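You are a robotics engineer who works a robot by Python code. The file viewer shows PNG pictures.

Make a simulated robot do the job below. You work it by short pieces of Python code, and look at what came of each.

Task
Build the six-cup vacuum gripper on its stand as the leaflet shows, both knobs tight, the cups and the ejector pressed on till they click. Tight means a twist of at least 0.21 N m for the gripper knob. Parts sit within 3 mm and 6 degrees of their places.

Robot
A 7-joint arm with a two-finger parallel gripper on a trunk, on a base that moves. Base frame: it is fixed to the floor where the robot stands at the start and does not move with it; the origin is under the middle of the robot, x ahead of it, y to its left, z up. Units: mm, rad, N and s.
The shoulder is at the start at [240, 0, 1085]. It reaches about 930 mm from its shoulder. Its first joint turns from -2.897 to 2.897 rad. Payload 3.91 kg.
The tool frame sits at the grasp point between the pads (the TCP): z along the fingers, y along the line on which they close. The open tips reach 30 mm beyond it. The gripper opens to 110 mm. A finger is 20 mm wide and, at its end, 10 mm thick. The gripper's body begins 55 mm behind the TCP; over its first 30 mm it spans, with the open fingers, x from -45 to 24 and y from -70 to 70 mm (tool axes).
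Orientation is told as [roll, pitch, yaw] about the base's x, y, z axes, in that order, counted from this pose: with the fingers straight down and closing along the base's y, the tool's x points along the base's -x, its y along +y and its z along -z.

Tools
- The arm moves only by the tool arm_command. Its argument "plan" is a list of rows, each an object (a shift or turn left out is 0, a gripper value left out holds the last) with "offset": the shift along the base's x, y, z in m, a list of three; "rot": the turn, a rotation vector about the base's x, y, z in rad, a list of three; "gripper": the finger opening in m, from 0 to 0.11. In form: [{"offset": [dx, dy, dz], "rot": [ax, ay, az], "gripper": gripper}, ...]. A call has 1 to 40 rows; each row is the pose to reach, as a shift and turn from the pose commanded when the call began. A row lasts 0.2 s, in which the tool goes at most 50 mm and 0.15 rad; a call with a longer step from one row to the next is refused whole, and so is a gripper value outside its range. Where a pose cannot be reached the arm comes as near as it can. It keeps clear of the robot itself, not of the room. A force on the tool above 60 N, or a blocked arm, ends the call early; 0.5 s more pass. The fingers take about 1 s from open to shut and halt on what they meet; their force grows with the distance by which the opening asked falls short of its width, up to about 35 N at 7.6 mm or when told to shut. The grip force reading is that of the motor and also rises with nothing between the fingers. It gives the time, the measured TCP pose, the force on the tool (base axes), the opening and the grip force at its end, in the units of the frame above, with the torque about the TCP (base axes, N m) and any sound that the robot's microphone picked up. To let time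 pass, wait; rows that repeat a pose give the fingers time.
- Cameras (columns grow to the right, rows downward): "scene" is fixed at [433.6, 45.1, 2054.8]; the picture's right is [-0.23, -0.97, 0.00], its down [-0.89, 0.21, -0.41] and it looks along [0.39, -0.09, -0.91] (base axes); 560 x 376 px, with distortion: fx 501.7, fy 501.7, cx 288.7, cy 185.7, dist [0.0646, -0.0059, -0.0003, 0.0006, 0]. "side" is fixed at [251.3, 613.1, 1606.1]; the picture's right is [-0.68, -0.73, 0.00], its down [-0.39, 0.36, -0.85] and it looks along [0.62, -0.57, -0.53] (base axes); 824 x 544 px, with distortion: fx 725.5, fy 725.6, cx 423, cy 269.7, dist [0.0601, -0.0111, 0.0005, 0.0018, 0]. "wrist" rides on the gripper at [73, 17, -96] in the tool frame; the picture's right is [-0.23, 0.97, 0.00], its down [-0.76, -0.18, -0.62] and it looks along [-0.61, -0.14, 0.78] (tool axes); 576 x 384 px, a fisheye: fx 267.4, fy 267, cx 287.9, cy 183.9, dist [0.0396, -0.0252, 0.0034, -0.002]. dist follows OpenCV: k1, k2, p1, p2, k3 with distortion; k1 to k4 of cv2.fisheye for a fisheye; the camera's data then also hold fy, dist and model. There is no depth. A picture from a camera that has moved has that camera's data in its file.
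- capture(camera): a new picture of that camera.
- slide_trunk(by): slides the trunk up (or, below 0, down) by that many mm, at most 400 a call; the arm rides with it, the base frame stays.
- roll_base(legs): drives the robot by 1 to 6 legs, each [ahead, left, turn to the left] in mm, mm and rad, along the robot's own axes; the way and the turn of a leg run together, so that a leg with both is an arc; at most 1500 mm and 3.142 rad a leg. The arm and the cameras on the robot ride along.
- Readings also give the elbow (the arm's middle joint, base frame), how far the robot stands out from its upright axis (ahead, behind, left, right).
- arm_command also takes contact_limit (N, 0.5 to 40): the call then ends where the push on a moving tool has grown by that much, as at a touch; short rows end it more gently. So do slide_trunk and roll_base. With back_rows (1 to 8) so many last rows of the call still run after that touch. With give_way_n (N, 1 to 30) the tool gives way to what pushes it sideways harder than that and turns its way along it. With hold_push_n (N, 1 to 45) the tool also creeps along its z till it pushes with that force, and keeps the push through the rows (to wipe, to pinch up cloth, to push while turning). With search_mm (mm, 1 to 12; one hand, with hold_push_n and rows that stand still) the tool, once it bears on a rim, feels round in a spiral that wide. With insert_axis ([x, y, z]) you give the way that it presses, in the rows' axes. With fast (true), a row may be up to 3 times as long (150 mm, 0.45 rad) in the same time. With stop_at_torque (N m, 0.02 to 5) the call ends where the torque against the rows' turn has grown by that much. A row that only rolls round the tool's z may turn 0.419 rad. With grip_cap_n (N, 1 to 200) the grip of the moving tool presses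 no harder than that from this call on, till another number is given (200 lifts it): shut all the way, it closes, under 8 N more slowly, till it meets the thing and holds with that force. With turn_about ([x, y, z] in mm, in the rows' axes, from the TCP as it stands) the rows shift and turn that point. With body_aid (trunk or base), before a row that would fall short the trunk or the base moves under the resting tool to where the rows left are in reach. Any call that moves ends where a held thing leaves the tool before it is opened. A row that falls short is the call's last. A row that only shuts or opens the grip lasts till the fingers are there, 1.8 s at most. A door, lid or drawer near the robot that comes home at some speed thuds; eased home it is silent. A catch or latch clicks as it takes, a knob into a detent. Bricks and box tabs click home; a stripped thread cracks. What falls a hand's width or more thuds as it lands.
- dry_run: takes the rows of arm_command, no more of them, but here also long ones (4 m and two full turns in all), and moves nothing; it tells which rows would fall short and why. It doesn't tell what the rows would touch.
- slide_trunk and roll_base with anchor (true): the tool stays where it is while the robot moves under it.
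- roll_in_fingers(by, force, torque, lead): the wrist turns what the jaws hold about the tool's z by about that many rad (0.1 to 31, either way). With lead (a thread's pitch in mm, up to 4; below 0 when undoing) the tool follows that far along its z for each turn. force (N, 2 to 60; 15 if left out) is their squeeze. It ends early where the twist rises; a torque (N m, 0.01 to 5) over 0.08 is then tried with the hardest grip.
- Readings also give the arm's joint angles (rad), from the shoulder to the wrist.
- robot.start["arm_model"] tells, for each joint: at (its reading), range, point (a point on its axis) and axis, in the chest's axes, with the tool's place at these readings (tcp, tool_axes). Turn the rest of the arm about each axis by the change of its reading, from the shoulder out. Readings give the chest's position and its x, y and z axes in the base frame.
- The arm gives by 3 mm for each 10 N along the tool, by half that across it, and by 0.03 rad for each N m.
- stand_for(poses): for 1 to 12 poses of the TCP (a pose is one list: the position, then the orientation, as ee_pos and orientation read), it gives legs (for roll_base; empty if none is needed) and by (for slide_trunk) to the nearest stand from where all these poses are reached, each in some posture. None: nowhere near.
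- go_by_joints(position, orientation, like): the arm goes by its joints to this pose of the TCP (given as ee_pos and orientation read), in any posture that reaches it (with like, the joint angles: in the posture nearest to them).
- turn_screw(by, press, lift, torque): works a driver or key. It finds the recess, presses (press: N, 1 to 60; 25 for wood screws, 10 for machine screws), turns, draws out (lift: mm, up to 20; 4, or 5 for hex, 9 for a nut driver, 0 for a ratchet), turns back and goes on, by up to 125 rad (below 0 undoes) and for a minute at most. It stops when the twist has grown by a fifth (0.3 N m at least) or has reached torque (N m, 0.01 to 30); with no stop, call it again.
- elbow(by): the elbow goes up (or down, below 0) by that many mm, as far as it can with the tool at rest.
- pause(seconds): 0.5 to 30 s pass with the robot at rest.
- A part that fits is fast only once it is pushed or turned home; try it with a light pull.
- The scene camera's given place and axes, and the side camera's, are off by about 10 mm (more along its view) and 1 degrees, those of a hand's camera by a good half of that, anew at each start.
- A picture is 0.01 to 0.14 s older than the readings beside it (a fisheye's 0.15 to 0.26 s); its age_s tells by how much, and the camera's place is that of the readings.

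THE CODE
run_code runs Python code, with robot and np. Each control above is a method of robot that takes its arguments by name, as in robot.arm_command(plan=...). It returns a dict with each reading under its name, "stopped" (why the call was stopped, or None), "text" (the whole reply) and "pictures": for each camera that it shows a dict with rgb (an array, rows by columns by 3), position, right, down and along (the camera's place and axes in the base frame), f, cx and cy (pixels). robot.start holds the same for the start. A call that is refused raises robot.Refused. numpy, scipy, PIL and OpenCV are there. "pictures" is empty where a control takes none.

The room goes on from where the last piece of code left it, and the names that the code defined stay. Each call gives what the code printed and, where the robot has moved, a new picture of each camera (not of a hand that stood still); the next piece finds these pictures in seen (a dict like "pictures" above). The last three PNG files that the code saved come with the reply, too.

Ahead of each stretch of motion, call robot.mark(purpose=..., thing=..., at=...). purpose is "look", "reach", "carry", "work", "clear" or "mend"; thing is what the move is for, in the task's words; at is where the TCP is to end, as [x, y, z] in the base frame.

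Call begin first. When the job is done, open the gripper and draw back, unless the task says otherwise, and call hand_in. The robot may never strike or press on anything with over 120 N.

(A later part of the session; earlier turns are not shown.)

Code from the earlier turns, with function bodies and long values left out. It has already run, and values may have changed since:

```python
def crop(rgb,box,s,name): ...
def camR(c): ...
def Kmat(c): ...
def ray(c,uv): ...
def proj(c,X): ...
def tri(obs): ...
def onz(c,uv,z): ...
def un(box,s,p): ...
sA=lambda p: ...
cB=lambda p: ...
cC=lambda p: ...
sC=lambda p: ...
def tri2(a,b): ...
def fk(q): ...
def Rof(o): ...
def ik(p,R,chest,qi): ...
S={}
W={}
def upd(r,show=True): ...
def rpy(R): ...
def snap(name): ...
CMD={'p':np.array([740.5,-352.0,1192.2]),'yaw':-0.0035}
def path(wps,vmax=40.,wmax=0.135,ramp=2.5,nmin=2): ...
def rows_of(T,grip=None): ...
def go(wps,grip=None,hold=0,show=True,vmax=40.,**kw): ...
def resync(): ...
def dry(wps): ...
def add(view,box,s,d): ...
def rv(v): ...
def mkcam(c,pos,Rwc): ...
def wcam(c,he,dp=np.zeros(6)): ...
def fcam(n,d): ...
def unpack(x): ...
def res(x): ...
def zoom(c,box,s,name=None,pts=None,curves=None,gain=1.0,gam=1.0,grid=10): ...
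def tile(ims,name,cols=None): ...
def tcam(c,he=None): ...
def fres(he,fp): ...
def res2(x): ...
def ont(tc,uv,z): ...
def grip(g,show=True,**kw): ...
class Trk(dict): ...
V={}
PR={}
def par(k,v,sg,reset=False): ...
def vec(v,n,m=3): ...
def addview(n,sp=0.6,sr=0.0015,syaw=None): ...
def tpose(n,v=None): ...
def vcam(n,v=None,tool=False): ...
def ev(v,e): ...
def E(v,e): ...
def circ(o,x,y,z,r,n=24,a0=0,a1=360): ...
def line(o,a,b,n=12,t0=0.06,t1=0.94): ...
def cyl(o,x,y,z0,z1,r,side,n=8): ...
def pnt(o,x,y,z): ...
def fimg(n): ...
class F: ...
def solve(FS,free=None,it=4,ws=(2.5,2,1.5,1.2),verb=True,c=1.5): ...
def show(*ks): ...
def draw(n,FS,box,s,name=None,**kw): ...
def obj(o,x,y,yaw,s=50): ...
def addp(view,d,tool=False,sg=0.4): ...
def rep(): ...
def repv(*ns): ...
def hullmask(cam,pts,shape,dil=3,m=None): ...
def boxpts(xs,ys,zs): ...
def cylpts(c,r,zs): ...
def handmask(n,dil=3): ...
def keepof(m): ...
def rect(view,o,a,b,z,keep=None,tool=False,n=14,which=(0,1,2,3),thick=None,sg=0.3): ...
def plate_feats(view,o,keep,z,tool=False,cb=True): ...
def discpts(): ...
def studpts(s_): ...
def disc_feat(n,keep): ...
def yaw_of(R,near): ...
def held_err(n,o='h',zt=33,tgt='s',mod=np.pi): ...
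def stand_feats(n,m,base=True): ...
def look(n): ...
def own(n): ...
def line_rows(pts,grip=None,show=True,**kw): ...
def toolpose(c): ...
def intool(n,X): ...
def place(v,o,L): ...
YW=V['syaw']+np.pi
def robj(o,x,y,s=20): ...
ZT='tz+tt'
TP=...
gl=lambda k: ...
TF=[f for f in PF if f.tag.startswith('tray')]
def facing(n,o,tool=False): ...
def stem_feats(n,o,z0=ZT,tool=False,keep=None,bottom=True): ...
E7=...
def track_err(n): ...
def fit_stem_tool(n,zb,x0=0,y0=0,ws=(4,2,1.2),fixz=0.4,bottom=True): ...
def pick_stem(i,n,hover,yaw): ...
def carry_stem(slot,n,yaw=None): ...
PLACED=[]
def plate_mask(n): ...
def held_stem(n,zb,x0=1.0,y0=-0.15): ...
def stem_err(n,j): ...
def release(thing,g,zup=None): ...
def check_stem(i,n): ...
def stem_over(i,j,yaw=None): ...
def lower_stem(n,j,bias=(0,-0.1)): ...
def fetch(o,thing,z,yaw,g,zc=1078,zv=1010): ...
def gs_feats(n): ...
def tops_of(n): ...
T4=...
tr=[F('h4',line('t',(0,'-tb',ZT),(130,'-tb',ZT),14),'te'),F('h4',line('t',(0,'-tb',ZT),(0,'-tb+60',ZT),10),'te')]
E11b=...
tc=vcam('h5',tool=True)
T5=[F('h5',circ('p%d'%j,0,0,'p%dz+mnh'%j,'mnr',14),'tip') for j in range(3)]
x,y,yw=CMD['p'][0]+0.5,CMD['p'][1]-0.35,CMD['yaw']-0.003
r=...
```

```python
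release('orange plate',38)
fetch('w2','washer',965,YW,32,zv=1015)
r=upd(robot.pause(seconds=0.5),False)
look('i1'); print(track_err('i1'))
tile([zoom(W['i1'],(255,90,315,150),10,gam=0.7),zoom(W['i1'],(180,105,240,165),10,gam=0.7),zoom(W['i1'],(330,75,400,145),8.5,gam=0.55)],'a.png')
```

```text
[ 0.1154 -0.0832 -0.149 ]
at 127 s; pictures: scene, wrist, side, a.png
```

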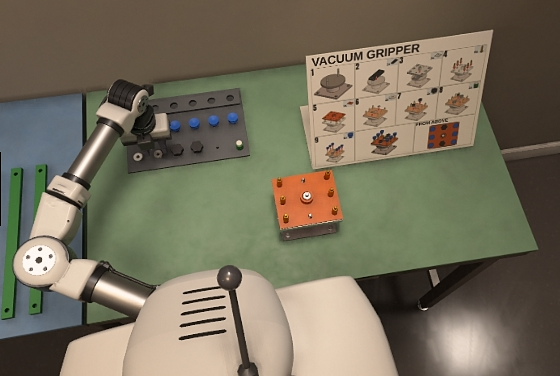

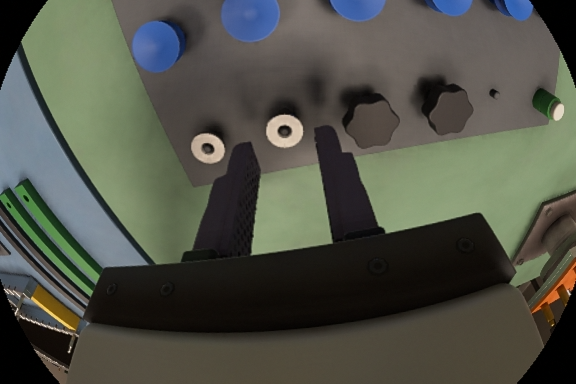

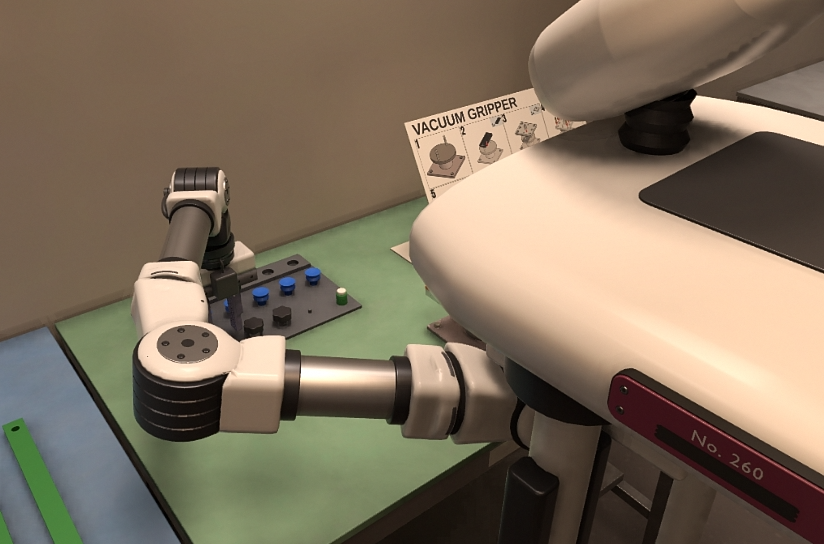

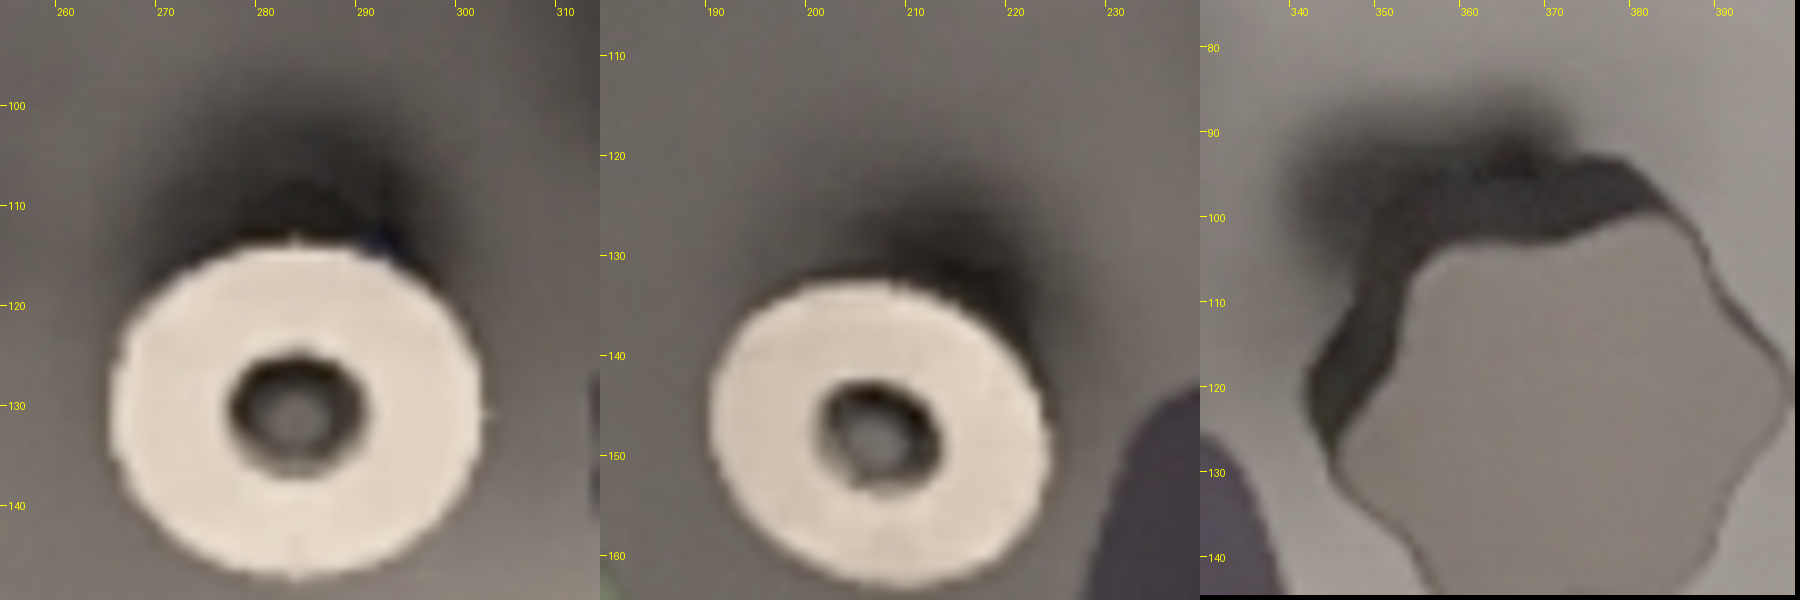

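```python
par('wri',4.2,0.5,True); par('wt',3,1,True); par('kr',14.3,1,True); par('ka',1.0,0.5,True); par('kh',11,3,True)
def lobes(o,z,n=48,a0=0,a1=360,dr=0):
    t=np.radians(np.linspace(a0,a1,n,endpoint=(a1-a0)<360))
    def f(v,cam,dt=0):
        th=t+dt; rr=v['kr']+dr+v['ka']*np.cos(6*(th-v[o+'ph'])); return np.c_[v[o+'x']+rr*np.cos(th),v[o+'y']+rr*np.sin(th),np.full(n,E(v,z))]
    return f
def lobe_phase(n,o,uv,z): q=onz(vcam(n),uv,z); return np.arctan2(q[1]-V[o+'y'],q[0]-V[o+'x'])
par('k1ph',lobe_phase('i1','k1',(383,99.7),929),0.3,True); par('k2ph',lobe_phase('d1','k2',(179.5,98.2),929),0.3,True)
k=keepof(handmask('i1',1))
E14=[F('i1',circ(o,0,0,'wz','wr',24),'w',keep=k) for o in ('w1','w2')]+[F('i1',circ(o,0,0,'wz','wri',12),'wi') for o in ('w1','w2')]
E14+=[F(n,lobes(o,'kz'),'k',thr=0.015) for o in ('k1','k2') for n in ('i1','d1')]
E14+=[F('i1',circ('c%d'%i,0,0,'cz','cr',14,facing('i1','c%d'%i)+80,facing('i1','c%d'%i)+280),'c') for i in (1,2,3,4,5)]
E14+=[F('i1',line('t',(0,0,ZT),(0,'-tb',ZT),40),'tedge',keep=k),F('i1',line('t',(0,0,ZT),(130,0,ZT),14),'tedge'),F('i1',circ('ej',0,0,'ez','er',14),'ej'),F('d1',circ('ej',0,0,'ez','er',14,facing('d1','ej')+70,facing('d1','ej')+290),'ej')]
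E7k=[f for f in E7]
gl2=lambda k: gl(k) or own('i1')(k) or k in('wri','kr','ka','k1ph','k2ph')
solve(TP+TF+E7k+E14,free=gl2,ws=(2.5,1.5,1.2)); repv('i1','d1')
show('wz','wr','wri','kz','kr','ka','k1ph','k2ph','ez','er','cz','cr','tt')
for o in ['c%d'%i for i in range(1,7)]+['w1','w2','k1','k2','ej']: show(o+'x',o+'y')
print(intool('i1',[V['w2x'],V['w2y'],V['wz']]),track_err('i1'))
draw('i1',E14,(120,0,576,200),3.8,'a.png',gam=0.7)
tile([draw('d1',[F('d1',circ('w2',0,0,'wz-%f'%t,'wr',30,facing('d1','w2')-70,facing('d1','w2')+70))],(75,122,112,160),12,gam=0.6) for t in (2,3)]+[draw('i1',[F('i1',lobes('k2','kz-11',80))],(412,70,480,140),7,gam=0.5)],'b.png')
```

```text
n 767 median |res| px 0.127
i1 [-1.14 -0.38 -0.74] [-0.0006  0.0009  0.0011]
d1 [-0.31 -0.13  0.06] [-0.0005 -0.0005 -0.0026]
wz=915.96(0.21)  wr=11.06(0.03)  wri=4.20(0.04)  kz=929.02(0.19)  kr=14.43(0.03)  ka=1.23(0.03)  k1ph=-0.59(0.01)  k2ph=-0.59(0.01)  ez=929.41(0.28)  er=7.22(0.06)  cz=929.06(0.21)  cr=13.45(0.05)  tt=4.35(0.23)
c1x=1161.03(0.23)  c1y=281.76(0.18)
c2x=1157.71(0.22)  c2y=231.97(0.15)
c3x=1154.46(0.20)  c3y=182.17(0.15)
c4x=1151.17(0.20)  c4y=132.24(0.17)
c5x=1147.87(0.23)  c5y=82.48(0.30)
c6x=1144.39(0.73)  c6y=32.79(0.59)
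w1x=1091.29(0.20)  w1y=286.64(0.17)
w2x=1087.99(0.18)  w2y=236.74(0.13)
k1x=1084.71(0.18)  k1y=186.66(0.13)
k2x=1081.53(0.18)  k2y=136.95(0.14)
ejx=1066.21(0.23)  ejy=30.41(0.22)
[ 1.0027 -0.6668 48.1528] [-1.0255 -0.4668 -0.8908]
at 127 s; pictures: a.png, b.png
```

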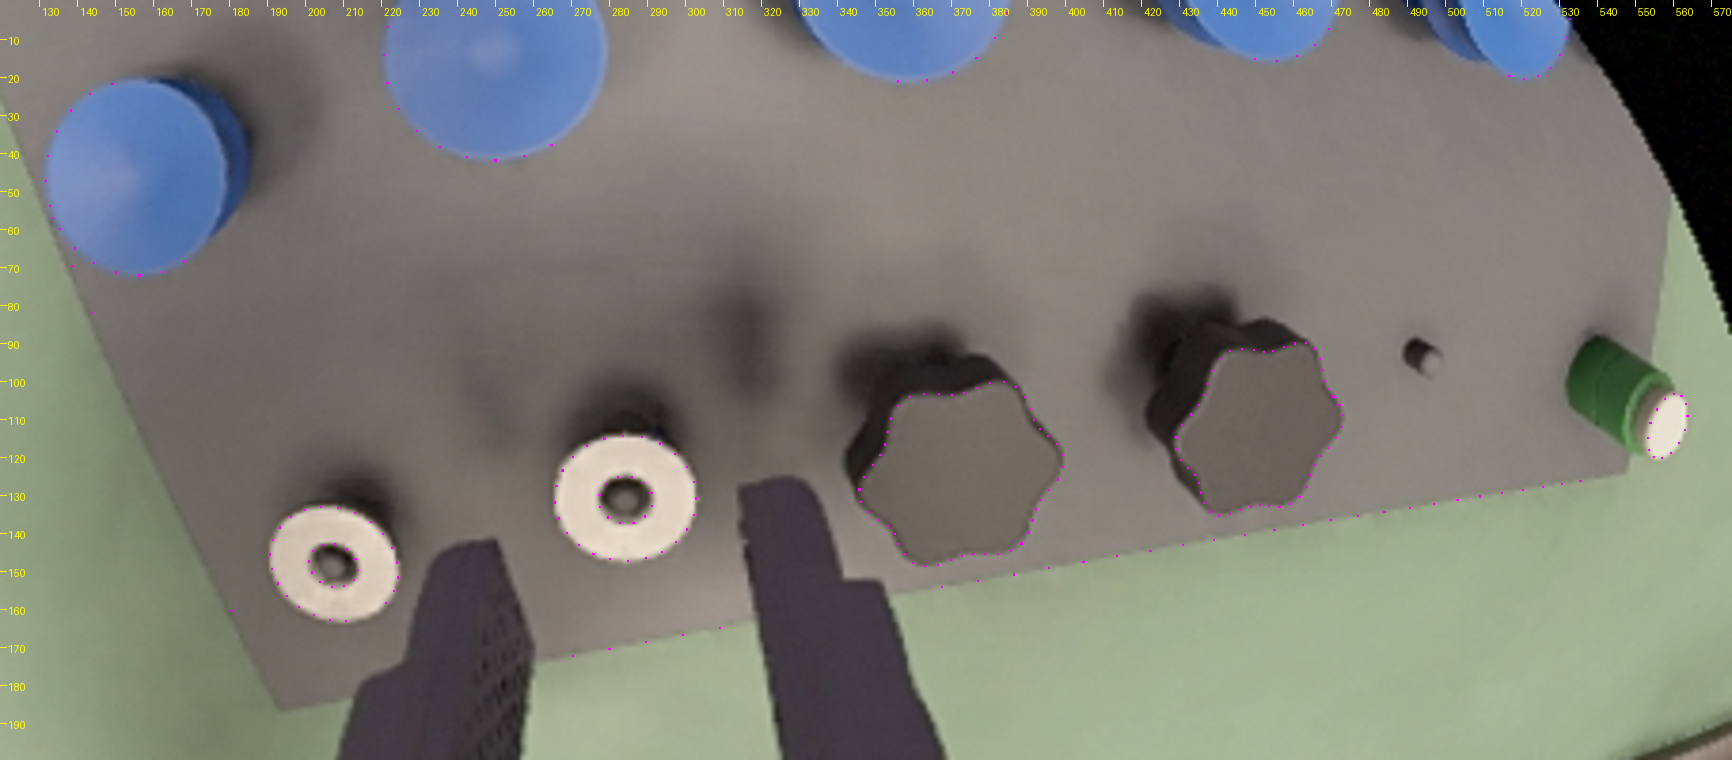

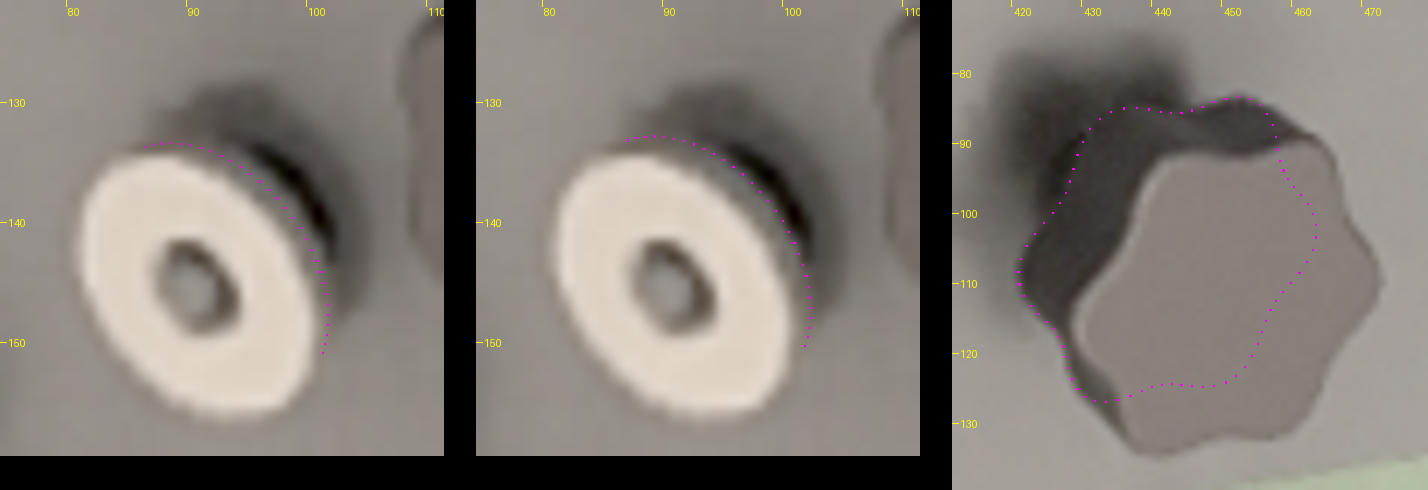

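```python
def fit_washer(n,zt,x0=0,y0=0,sz=0.3,o='wh'):
    robj(o,x0,y0,3); par(o+'z',zt,sz,True); k=keepof(handmask(n,0))
    fs=[F(n,circ(o,0,0,o+'z','wr',36),'w',True,keep=k),F(n,circ(o,0,0,o+'z','wri',16),'wi',True)]
    solve(fs,free=lambda k:k.startswith(o),ws=(4,2,1.2),verb=False)
    rr=np.concatenate([f.res(V)*f.sg for f in fs]); print('washer in tool',np.round([V[o+'x'],V[o+'y'],V[o+'z']],2),'n',len(rr),'med',np.median(np.abs(rr)).round(2))
    return fs
def carry(thing,t,z,n,yaw,zc=1080,zend=None,zl=None,hold=3):
    p=CMD['p'].copy(); y0=CMD['yaw']; t=np.array(t,float)
    robot.mark(purpose='carry',thing=thing,at=[float(t[0]),float(t[1]),float(zend or z)])
    d=t-p[:2]; L=np.linalg.norm(d); u=d/L
    wps=[(p[0],p[1],zl or p[2]+40,y0),(*(p[:2]+u*min(80,L*.3)),zc-25,y0+(yaw-y0)*.3),(*(t-u*75),zc,y0+(yaw-y0)*.95),(*(t-u*3),max(zc-14,z+12),yaw),(*t,z,yaw)]
    go(wps,hold=hold); look(n)
robot.mark(purpose='reach',thing='washer',at=[V['w2x'],V['w2y'],941])
go([(CMD['p'][0]+1.0,CMD['p'][1]+0.5,941.3,YW)],hold=2,vmax=20,show=False); look('i2')
fs=fit_washer('i2',24.5,sz=1); im1=draw('i2',fs,(235,115,335,195),7,gam=0.7)
STUD={s_:place(V,'s',[[s_*V['hs'],0,0]])[0][:2] for s_ in (-1,1)}; print(STUD)
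if abs(V['whx'])<2 and abs(V['why'])<1.5 and 23<V['whz']<26:
    grip(0)
    if 19<S['grip_width']<23:
        carry('washer',STUD[-1]+[0.3,0.2],1038,'i3',YW,zend=1020)
        fs=fit_washer('i3',V['whz'],V['whx'],sz=1)
        tile([im1,draw('i3',fs,(235,115,335,195),7,gam=0.7)],'a.png'); zoom(W['i3'],(100,0,476,260),3.5,'b.png',gam=0.8)
else: im1.save('a.png')
```

```text
washer in tool [ 1.02  0.14 24.47] n 52 med 0.1
{-1: array([810.114 , -88.3667]), 1: array([899.8927, -94.1475])}
time_s: 128.7 | ee_pos: [1088.5, 237.7, 939.8] | orientation: [0.002, 0.002, 3.077] | force: [-0.7, -0.8, 0.0] | mean force: [-0.22, 0.03, 0.33] | moment: [0.0, -0.01, 0.03] | grip_width: 20.7 | gripper_force: 35.3 | joint angles: [-1.117, 1.71, 1.539, 1.745, 1.426, 1.573, -0.572] | elbow: [777.8, 423.2, 1139.2] | joints allow a turn about the tool's z of: [3.491, -2.443]
   fk [1089.04  237.46  940.59] [0.0044 0.0029 3.0791] chest [ 488.9  119.8 1086.9]
time_s: 132.6 | ee_pos: [809.4, -87.4, 1037.5] | orientation: [0.004, 0.002, 3.077] | force: [0.9, 0.8, -0.5] | mean force: [0.05, -0.21, -0.22] | moment: [0.03, 0.03, -0.04] | grip_width: 20.7 | gripper_force: 35.2 | joint angles: [-0.55, 1.92, 1.189, 2.358, 1.063, 1.573, -1.819] | elbow: [890.4, 266.0, 1222.7] | joints allow a turn about the tool's z of: [4.887, -1.222]
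   fk [ 809.75  -86.93 1036.78] [0.0034 0.0031 3.0794] chest [ 487.6  120.9 1087.2]
washer in tool [ 0.82 -0.37 24.06] n 35 med 0.27
at 133 s; pictures: scene, wrist, side, a.png, b.png
```

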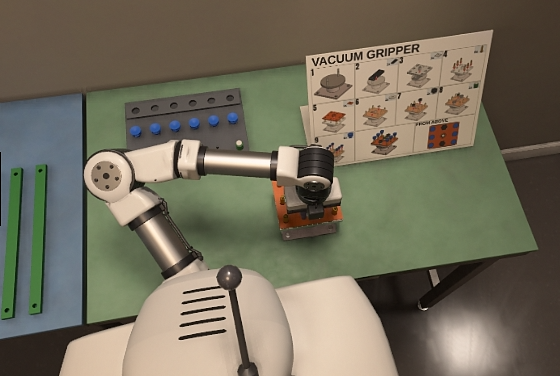

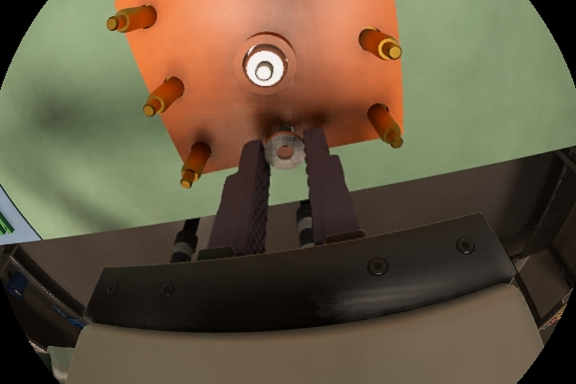

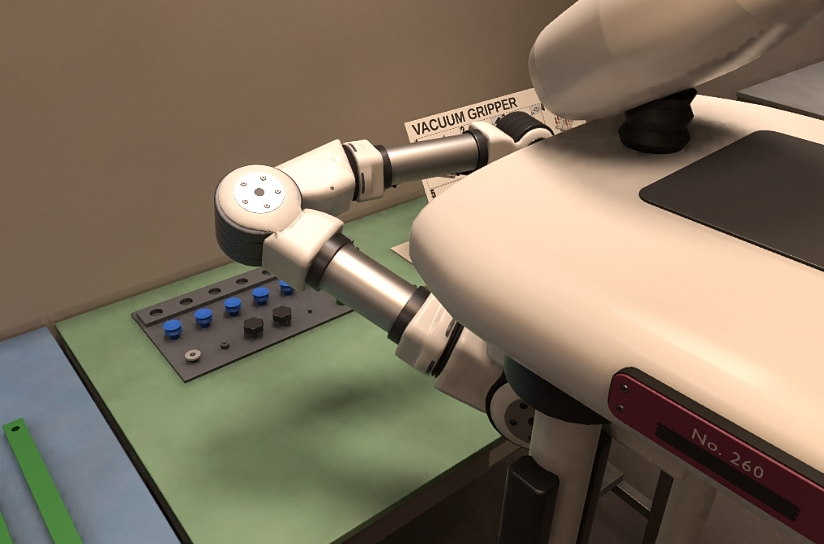

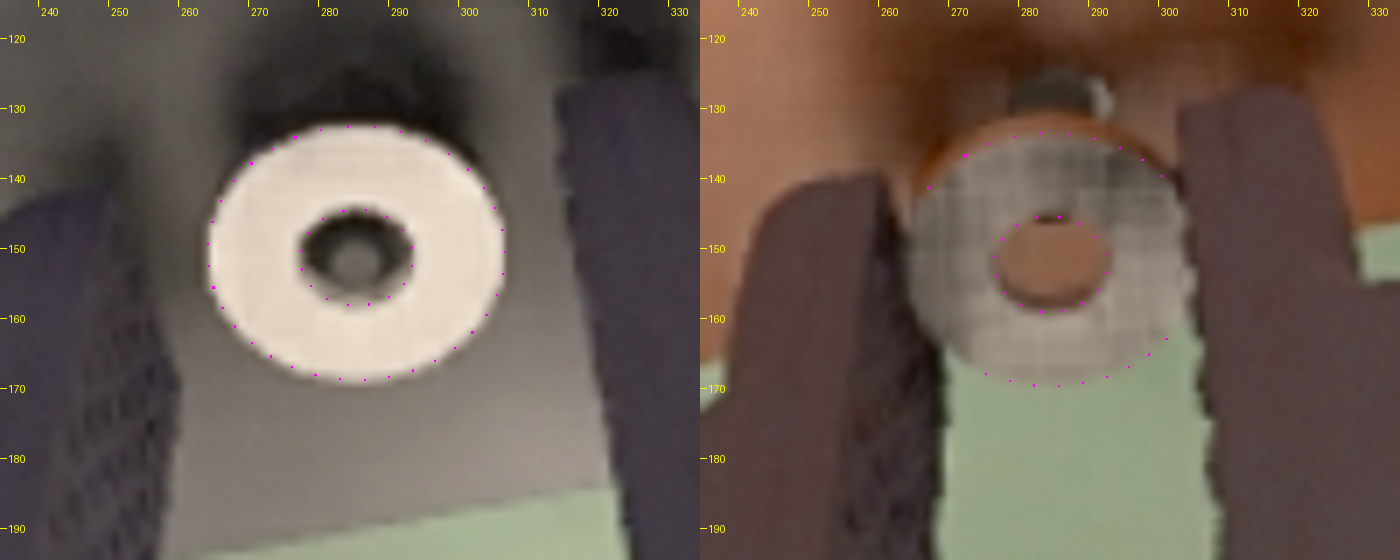

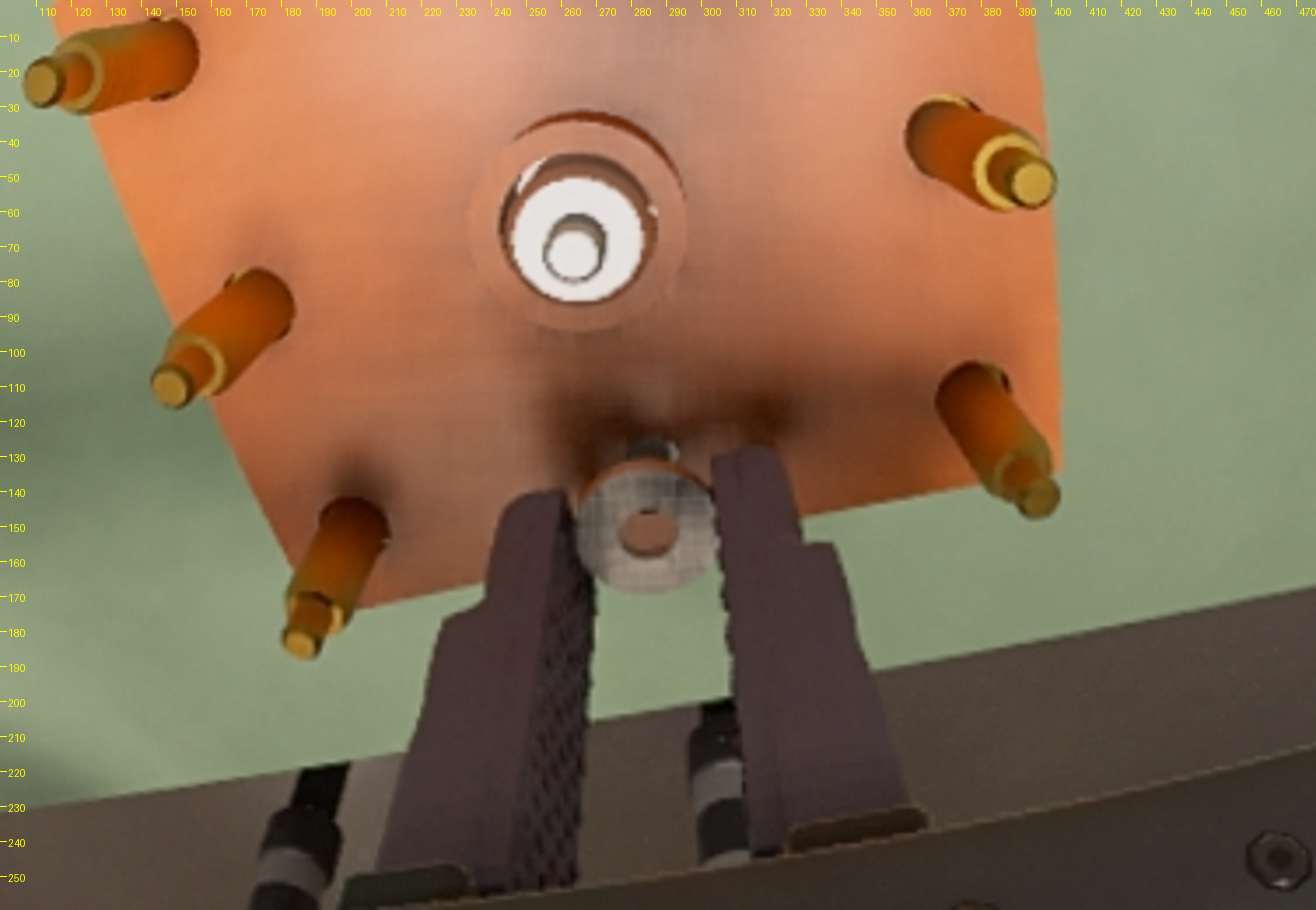

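```python
obj('os',854.8,-91.4,V['syaw'],0.6); PR['osyaw']=(V['syaw'],0.006); par('osz',987.9,0.5,True)
for j in range(6): par('p%dx'%j,V['p%dx'%j],0.8); par('p%dy'%j,V['p%dy'%j],0.8)
EXTRA=[]   # (centre, radius, z0, z1) of parts put on later
def asm_feats(n,held=None,tips=range(6),post=True,studs=(-1,1),edges=True):
    cam=vcam(n); m=handmask(n); sh=m.shape
    if held is not None: hullmask(vcam(n,tool=True),held,sh,2,m)
    for c_,r_,z0,z1 in EXTRA: hullmask(cam,cylpts(c_,r_,(z0,z1)),sh,2,m)
    kh=keepof(m.copy())
    for q in PLACED: hullmask(cam,cylpts(q,6.5,(988,1023)),sh,2,m)
    k=keepof(m); out=[]
    if edges: out+=rect(n,'os','oa','ob','osz',k,thick=5,n=24)
    out+=[F(n,circ('p%d'%j,0,0,'p%dz+mnh'%j,'mnr',12),'tip',keep=kh,thr=0.04) for j in tips]
    if post: out+=[F(n,circ('gs',0,0,'gsz+gnh','gnt',14),'posttip',keep=kh,thr=0.05)]
    out+=[F(n,circ('s','%d*hs'%s_,0,'stz','stt',12),'studtop',keep=kh,thr=0.04) for s_ in studs]
    out+=[F(n,circ('os',0,0,'osz+oh','oR',24),'ring',keep=kh,thr=0.04)]
    return out
for i in range(3): PR['h6p%d'%i]=(0,1.5); V['h6p%d'%i]=V['h5p%d'%i]; PR['i3p%d'%i]=(0,1.0)
A1=asm_feats('h6',tips=(0,1,2),post=False); A2=asm_feats('i3',held=cylpts((0.8,0),11,(24,27.5)),studs=())
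asmfree=lambda k: k in('osx','osy','osyaw','osz','gsx','gsy') or (k[0]=='p' and k[1].isdigit())
solve(A1,free=own('h6'),ws=(3,2)); solve(A2,free=own('i3'),ws=(4,2))
ASM=A1+A2
solve(ASM,free=lambda k:asmfree(k) or own('h6')(k) or own('i3')(k),ws=(2,1.2)); repv('h6','i3'); show('osx','osy','osyaw','osz','gsx','gsy')
def pt_err(n,L,target):
    p,R=tpose(n); b=p+R@np.array(L); return np.array(target)-b[:2],b[2]
print(pt_err('i3',[V['whx'],V['why'],V['whz']+3],STUD[-1]),track_err('i3'))
tile([draw('h6',ASM,(120,0,420,260),3.2,gam=0.8),draw('i3',ASM,(100,0,420,260),3.2,gam=0.8)],'a.png')
```

```text
n 101 median |res| px 0.255
n 114 median |res| px 0.282
n 213 median |res| px 0.134
h6 [-1.6  -1.43 -1.49] [ 0.0003 -0.001   0.0013]
i3 [-0.28 -0.79 -1.4 ] [-0.0002  0.0014  0.    ]
osx=855.11(0.07)  osy=-91.58(0.11)  osyaw=-0.0588(0.0012)  osz=987.55(0.14)  gsx=854.46(0.10)  gsy=-91.84(0.12)
(array([-0.5649, -0.2418]), np.float64(1008.8400149923372)) [-0.5946 -0.1851 -2.0983]
at 133 s; pictures: none, as the robot has not moved
```

View /workdir/runs/start0/a.png

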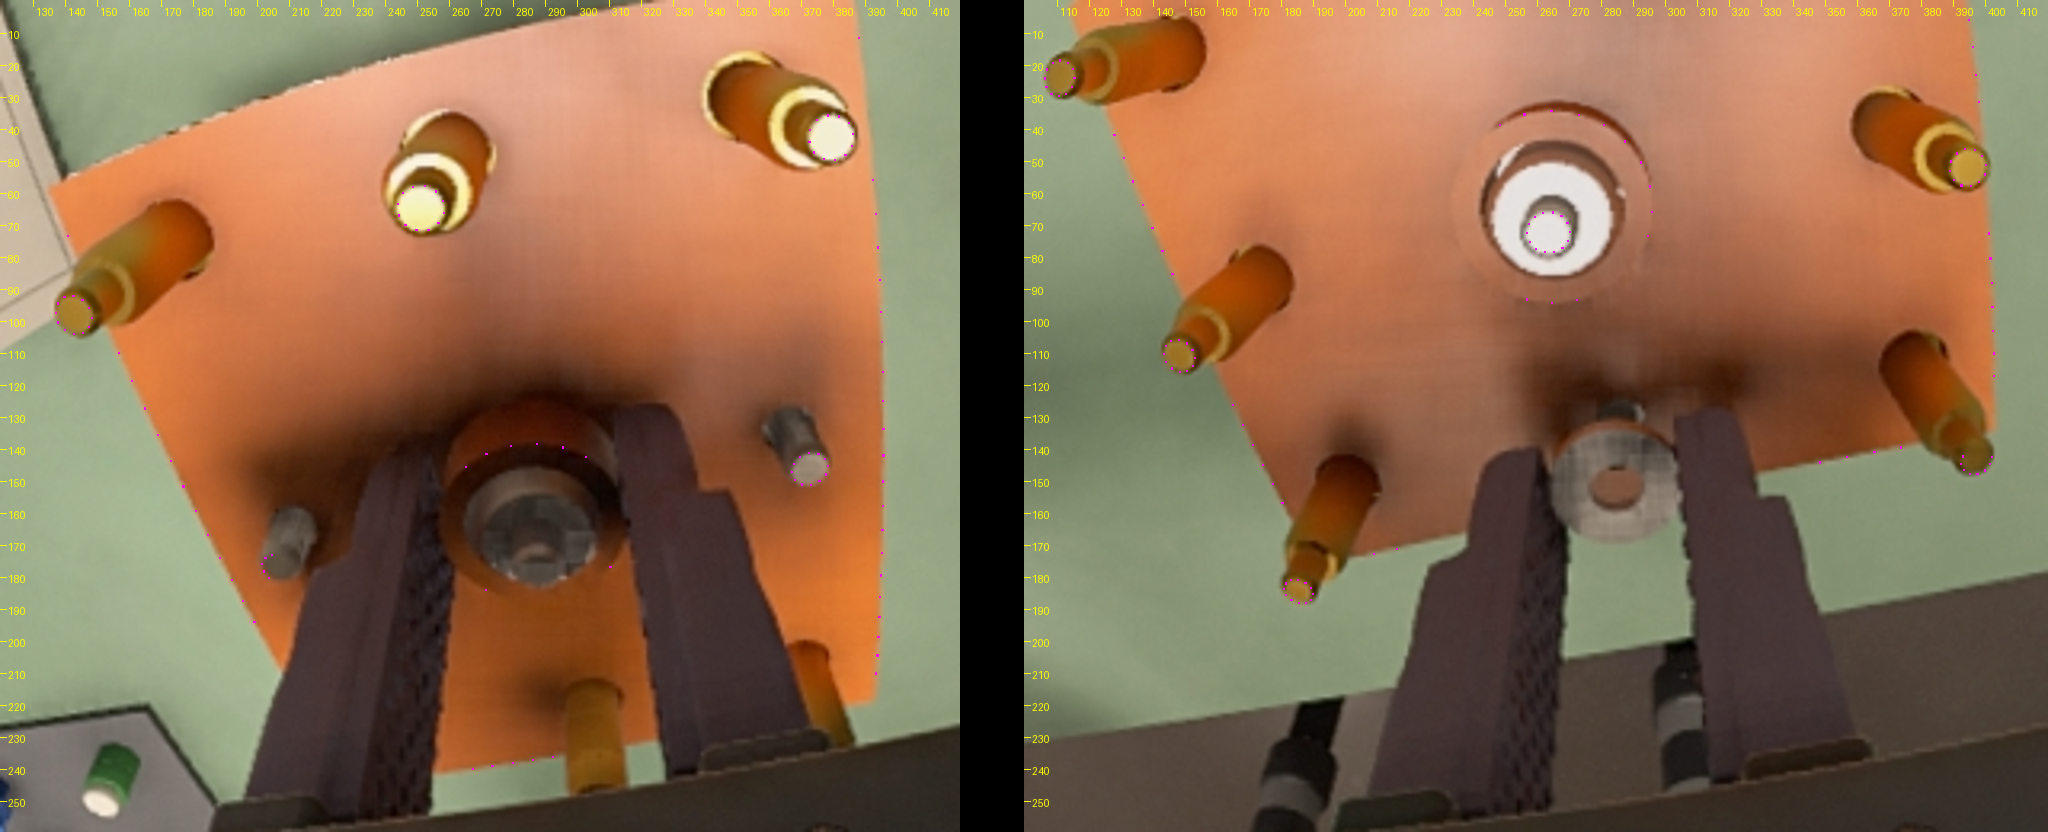

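```python
def lower_washer(n,s_,bias=(-0.25,0)):
    e,zb=pt_err(n,[V['whx'],V['why'],V['whz']+3],STUD[s_]); x,y,yw=CMD['p'][0]+e[0]+bias[0],CMD['p'][1]+e[1]+bias[1],CMD['yaw']
    zs=CMD['p'][2]-(zb-999.8); zf=CMD['p'][2]-(tpose(n)[0][2]-30-(V['osz']+0.5)); print('corr',e.round(2),'stud top at',round(zs,1),'end',round(zf,1))
    r=line_rows([(x,y,z,yw) for z in (zs+6,zs+3.5,zs+1.5,zs,zs-1.5,zs-3.5,zf+3,zf+1,zf,zf)],contact_limit=5,show=False)
    if r['stopped']: CMD['p'][:2]=x,y; CMD['yaw']=yw
    print('z',S['ee_pos'][2],'force',S['force'])
    return S['ee_pos'][2]<zf+2
ok=lower_washer('i3',-1); look('i4'); zoom(W['i4'],(235,105,335,195),7,'a.png',gam=0.7); print(ok)
```

```text
corr [-0.56 -0.24] stud top at 1029.0 end 1020.2
z 1019.2 force [ 0.8 -0.9 -1. ]
True
at 135 s; pictures: scene, wrist, side, a.png
```

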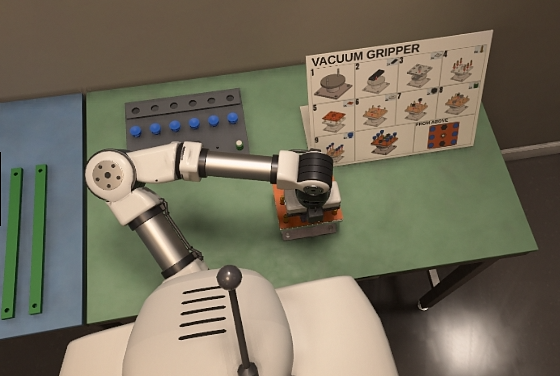

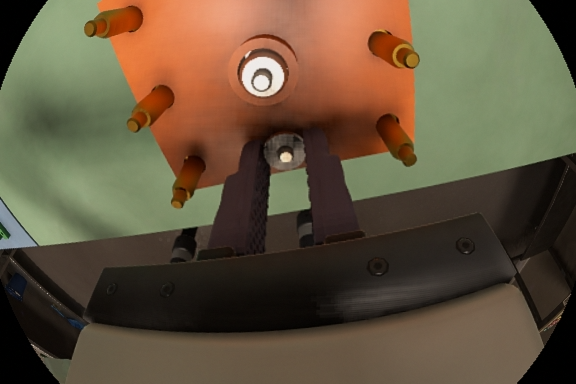

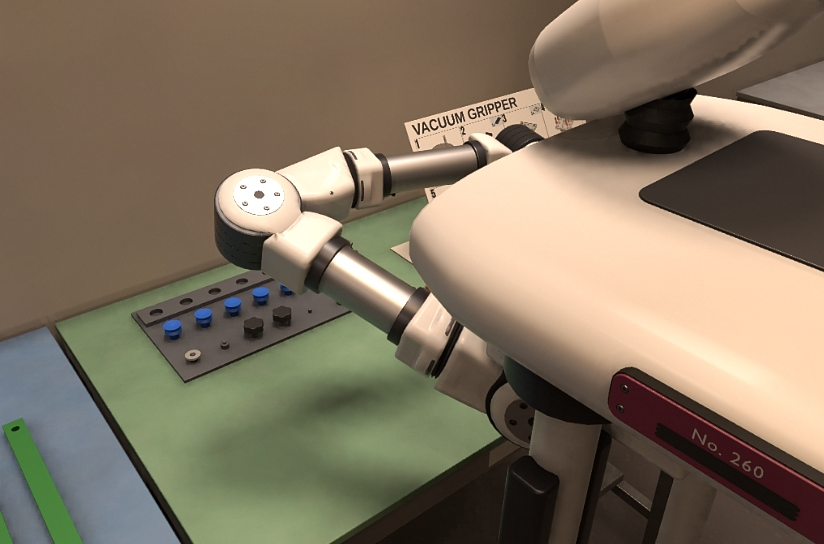

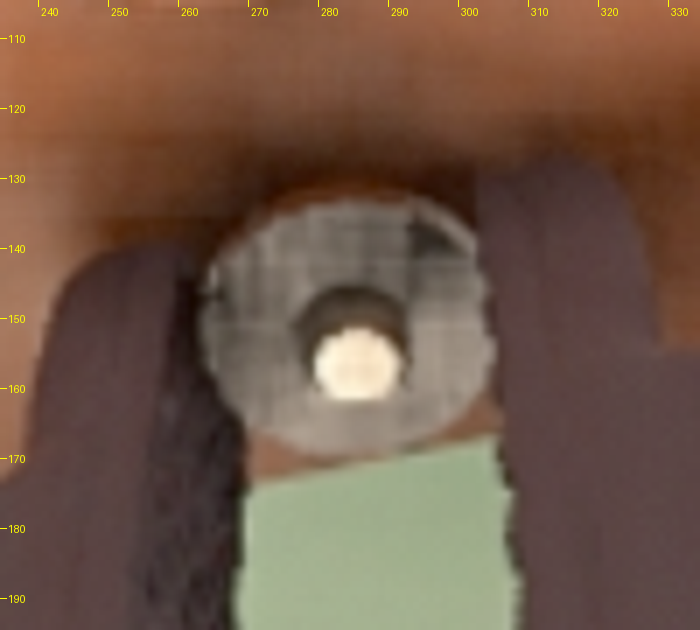

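```python
release('washer',32)
V['w1x']+=0.8; V['w1y']+=0.3
fetch('w1','washer',941.3,YW,32,zv=1000); V['w1x']-=0.8; V['w1y']-=0.3
look('j2'); fs=fit_washer('j2',24.5,sz=1); im1=draw('j2',fs,(235,115,335,195),6,gam=0.7); print(S['force'])
if abs(V['whx'])<2.5 and abs(V['why'])<1.5 and 23<V['whz']<26.3:
    grip(0,show=False); print(S['grip_width'])
    if 19<S['grip_width']<23:
        carry('washer',STUD[1]-[V['whx']-0.3,0],1038,'j3',YW,zend=1020)
        fs=fit_washer('j3',V['whz'],V['whx'],sz=0.4)
        for i in range(3): PR['j3p%d'%i]=(0,1.0)
        A3=asm_feats('j3',held=cylpts((0.8,0),11,(24,27.5)),studs=(),post=False); solve(A3,free=own('j3'),ws=(4,2,1.2)); repv('j3')
        print(pt_err('j3',[V['whx'],V['why'],V['whz']+3],STUD[1]),track_err('j3'))
        tile([im1,draw('j3',fs,(235,115,335,195),6,gam=0.7)],'a.png'); draw('j3',A3,(100,60,476,260),3.5,'b.png',gam=0.8)
else: im1.save('a.png')
```

```text
washer in tool [ 0.55  0.09 24.3 ] n 52 med 0.11
[ 0.   1.  -0.1]
20.5
time_s: 144.6 | ee_pos: [899.2, -94.2, 1037.6] | orientation: [0.002, 0.002, 3.077] | force: [-0.3, 0.3, -0.6] | mean force: [-0.04, -0.17, -0.73] | moment: [-0.01, -0.03, -0.01] | grip_width: 20.5 | gripper_force: 34.4 | joint angles: [-0.564, 1.927, 1.312, 2.143, 1.136, 1.58, -1.569] | elbow: [889.6, 269.6, 1224.8] | joints allow a turn about the tool's z of: [4.712, -1.396]
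   fk [ 900.08  -93.59 1038.22] [0.0036 0.0021 3.0781] chest [ 488.7  119.9 1089.6]
washer in tool [ 0.56 -0.29 23.81] n 38 med 0.21
n 51 median |res| px 0.168
j3 [-0.45 -0.44 -2.18] [-0.0018  0.0006  0.0008]
(array([ 0.1223, -0.5248]), np.float64(1008.8429726714063)) [-0.4853  0.416  -2.347 ]
at 145 s; pictures: scene, wrist, side, a.png, b.png
```

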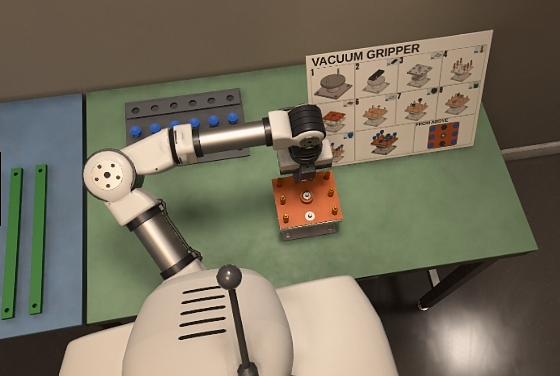

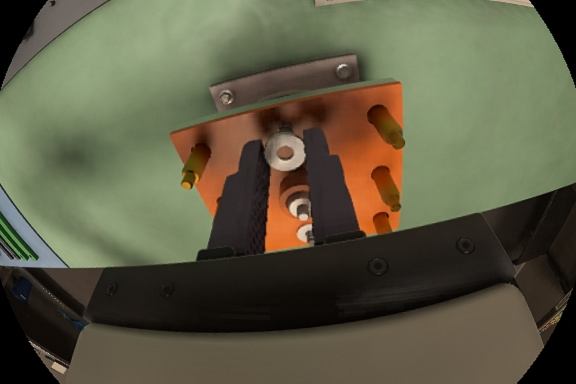

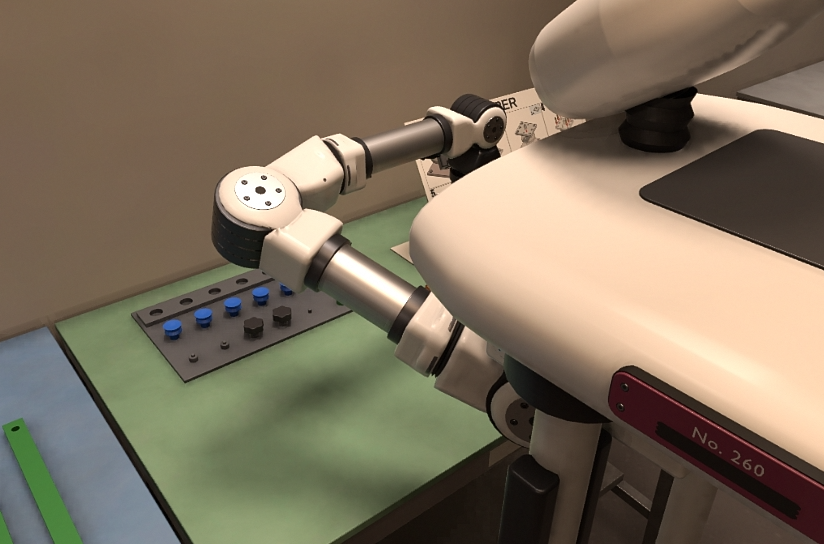

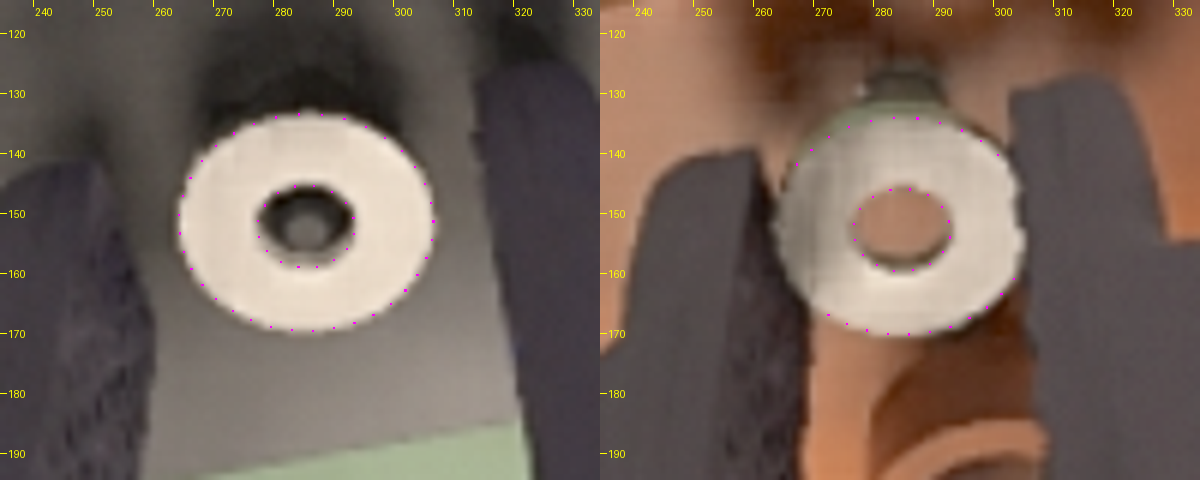

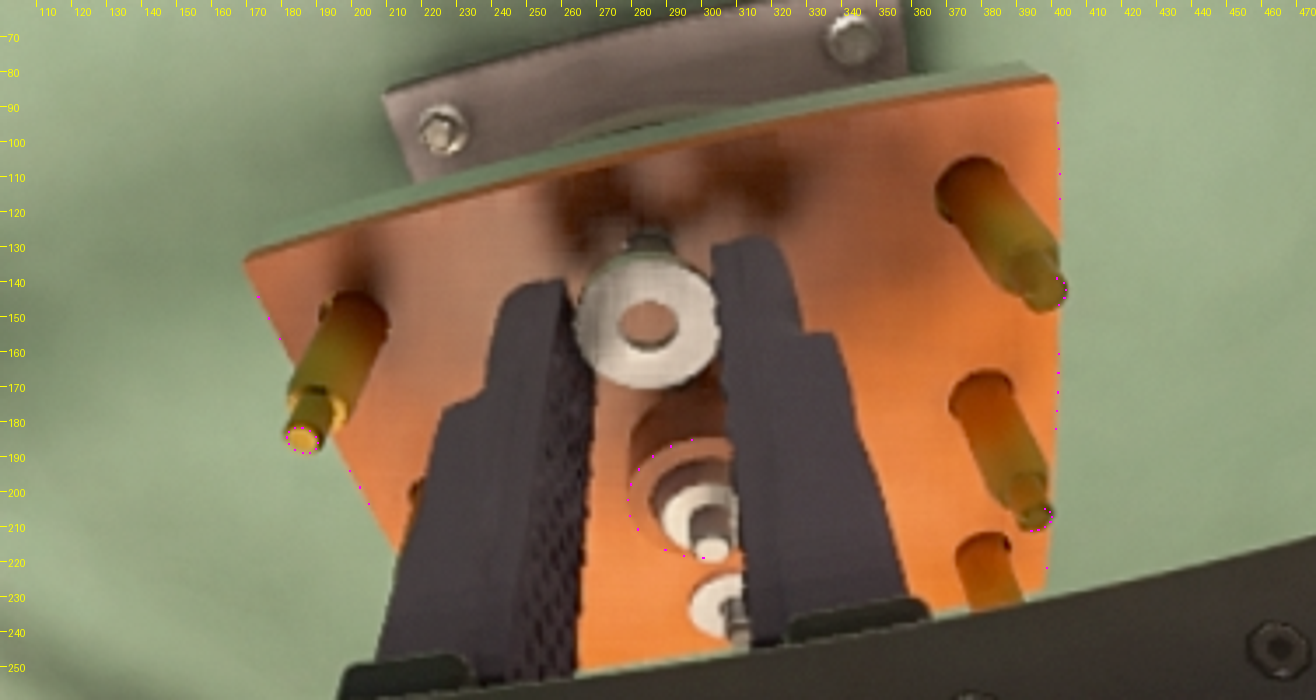

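```python
A3+=[F('j3',line('os',('oa','-ob','osz'),('oa','ob','osz'),24),'far',keep=keepof(handmask('j3'))),F('j3',circ('gs',0,0,'gsz+gnh','gnt',14),'posttip',thr=0.05)]
solve(A3,free=own('j3'),ws=(1.5,1.2)); repv('j3'); print(pt_err('j3',[V['whx'],V['why'],V['whz']+3],STUD[1]))
ok=lower_washer('j3',1,(-0.35,0)); look('j4'); zoom(W['j4'],(235,105,335,195),7,'a.png',gam=0.7); print(ok)
```

```text
n 90 median |res| px 0.165
j3 [-0.34 -0.68 -2.18] [0.0009 0.0003 0.0019]
(array([ 0.0011, -0.3587]), np.float64(1008.8460392148615))
corr [ 0.   -0.36] stud top at 1029.0 end 1020.4
z 1019.4 force [-0.4  0.6 -0.6]
True
at 147 s; pictures: scene, wrist, side, a.png
```

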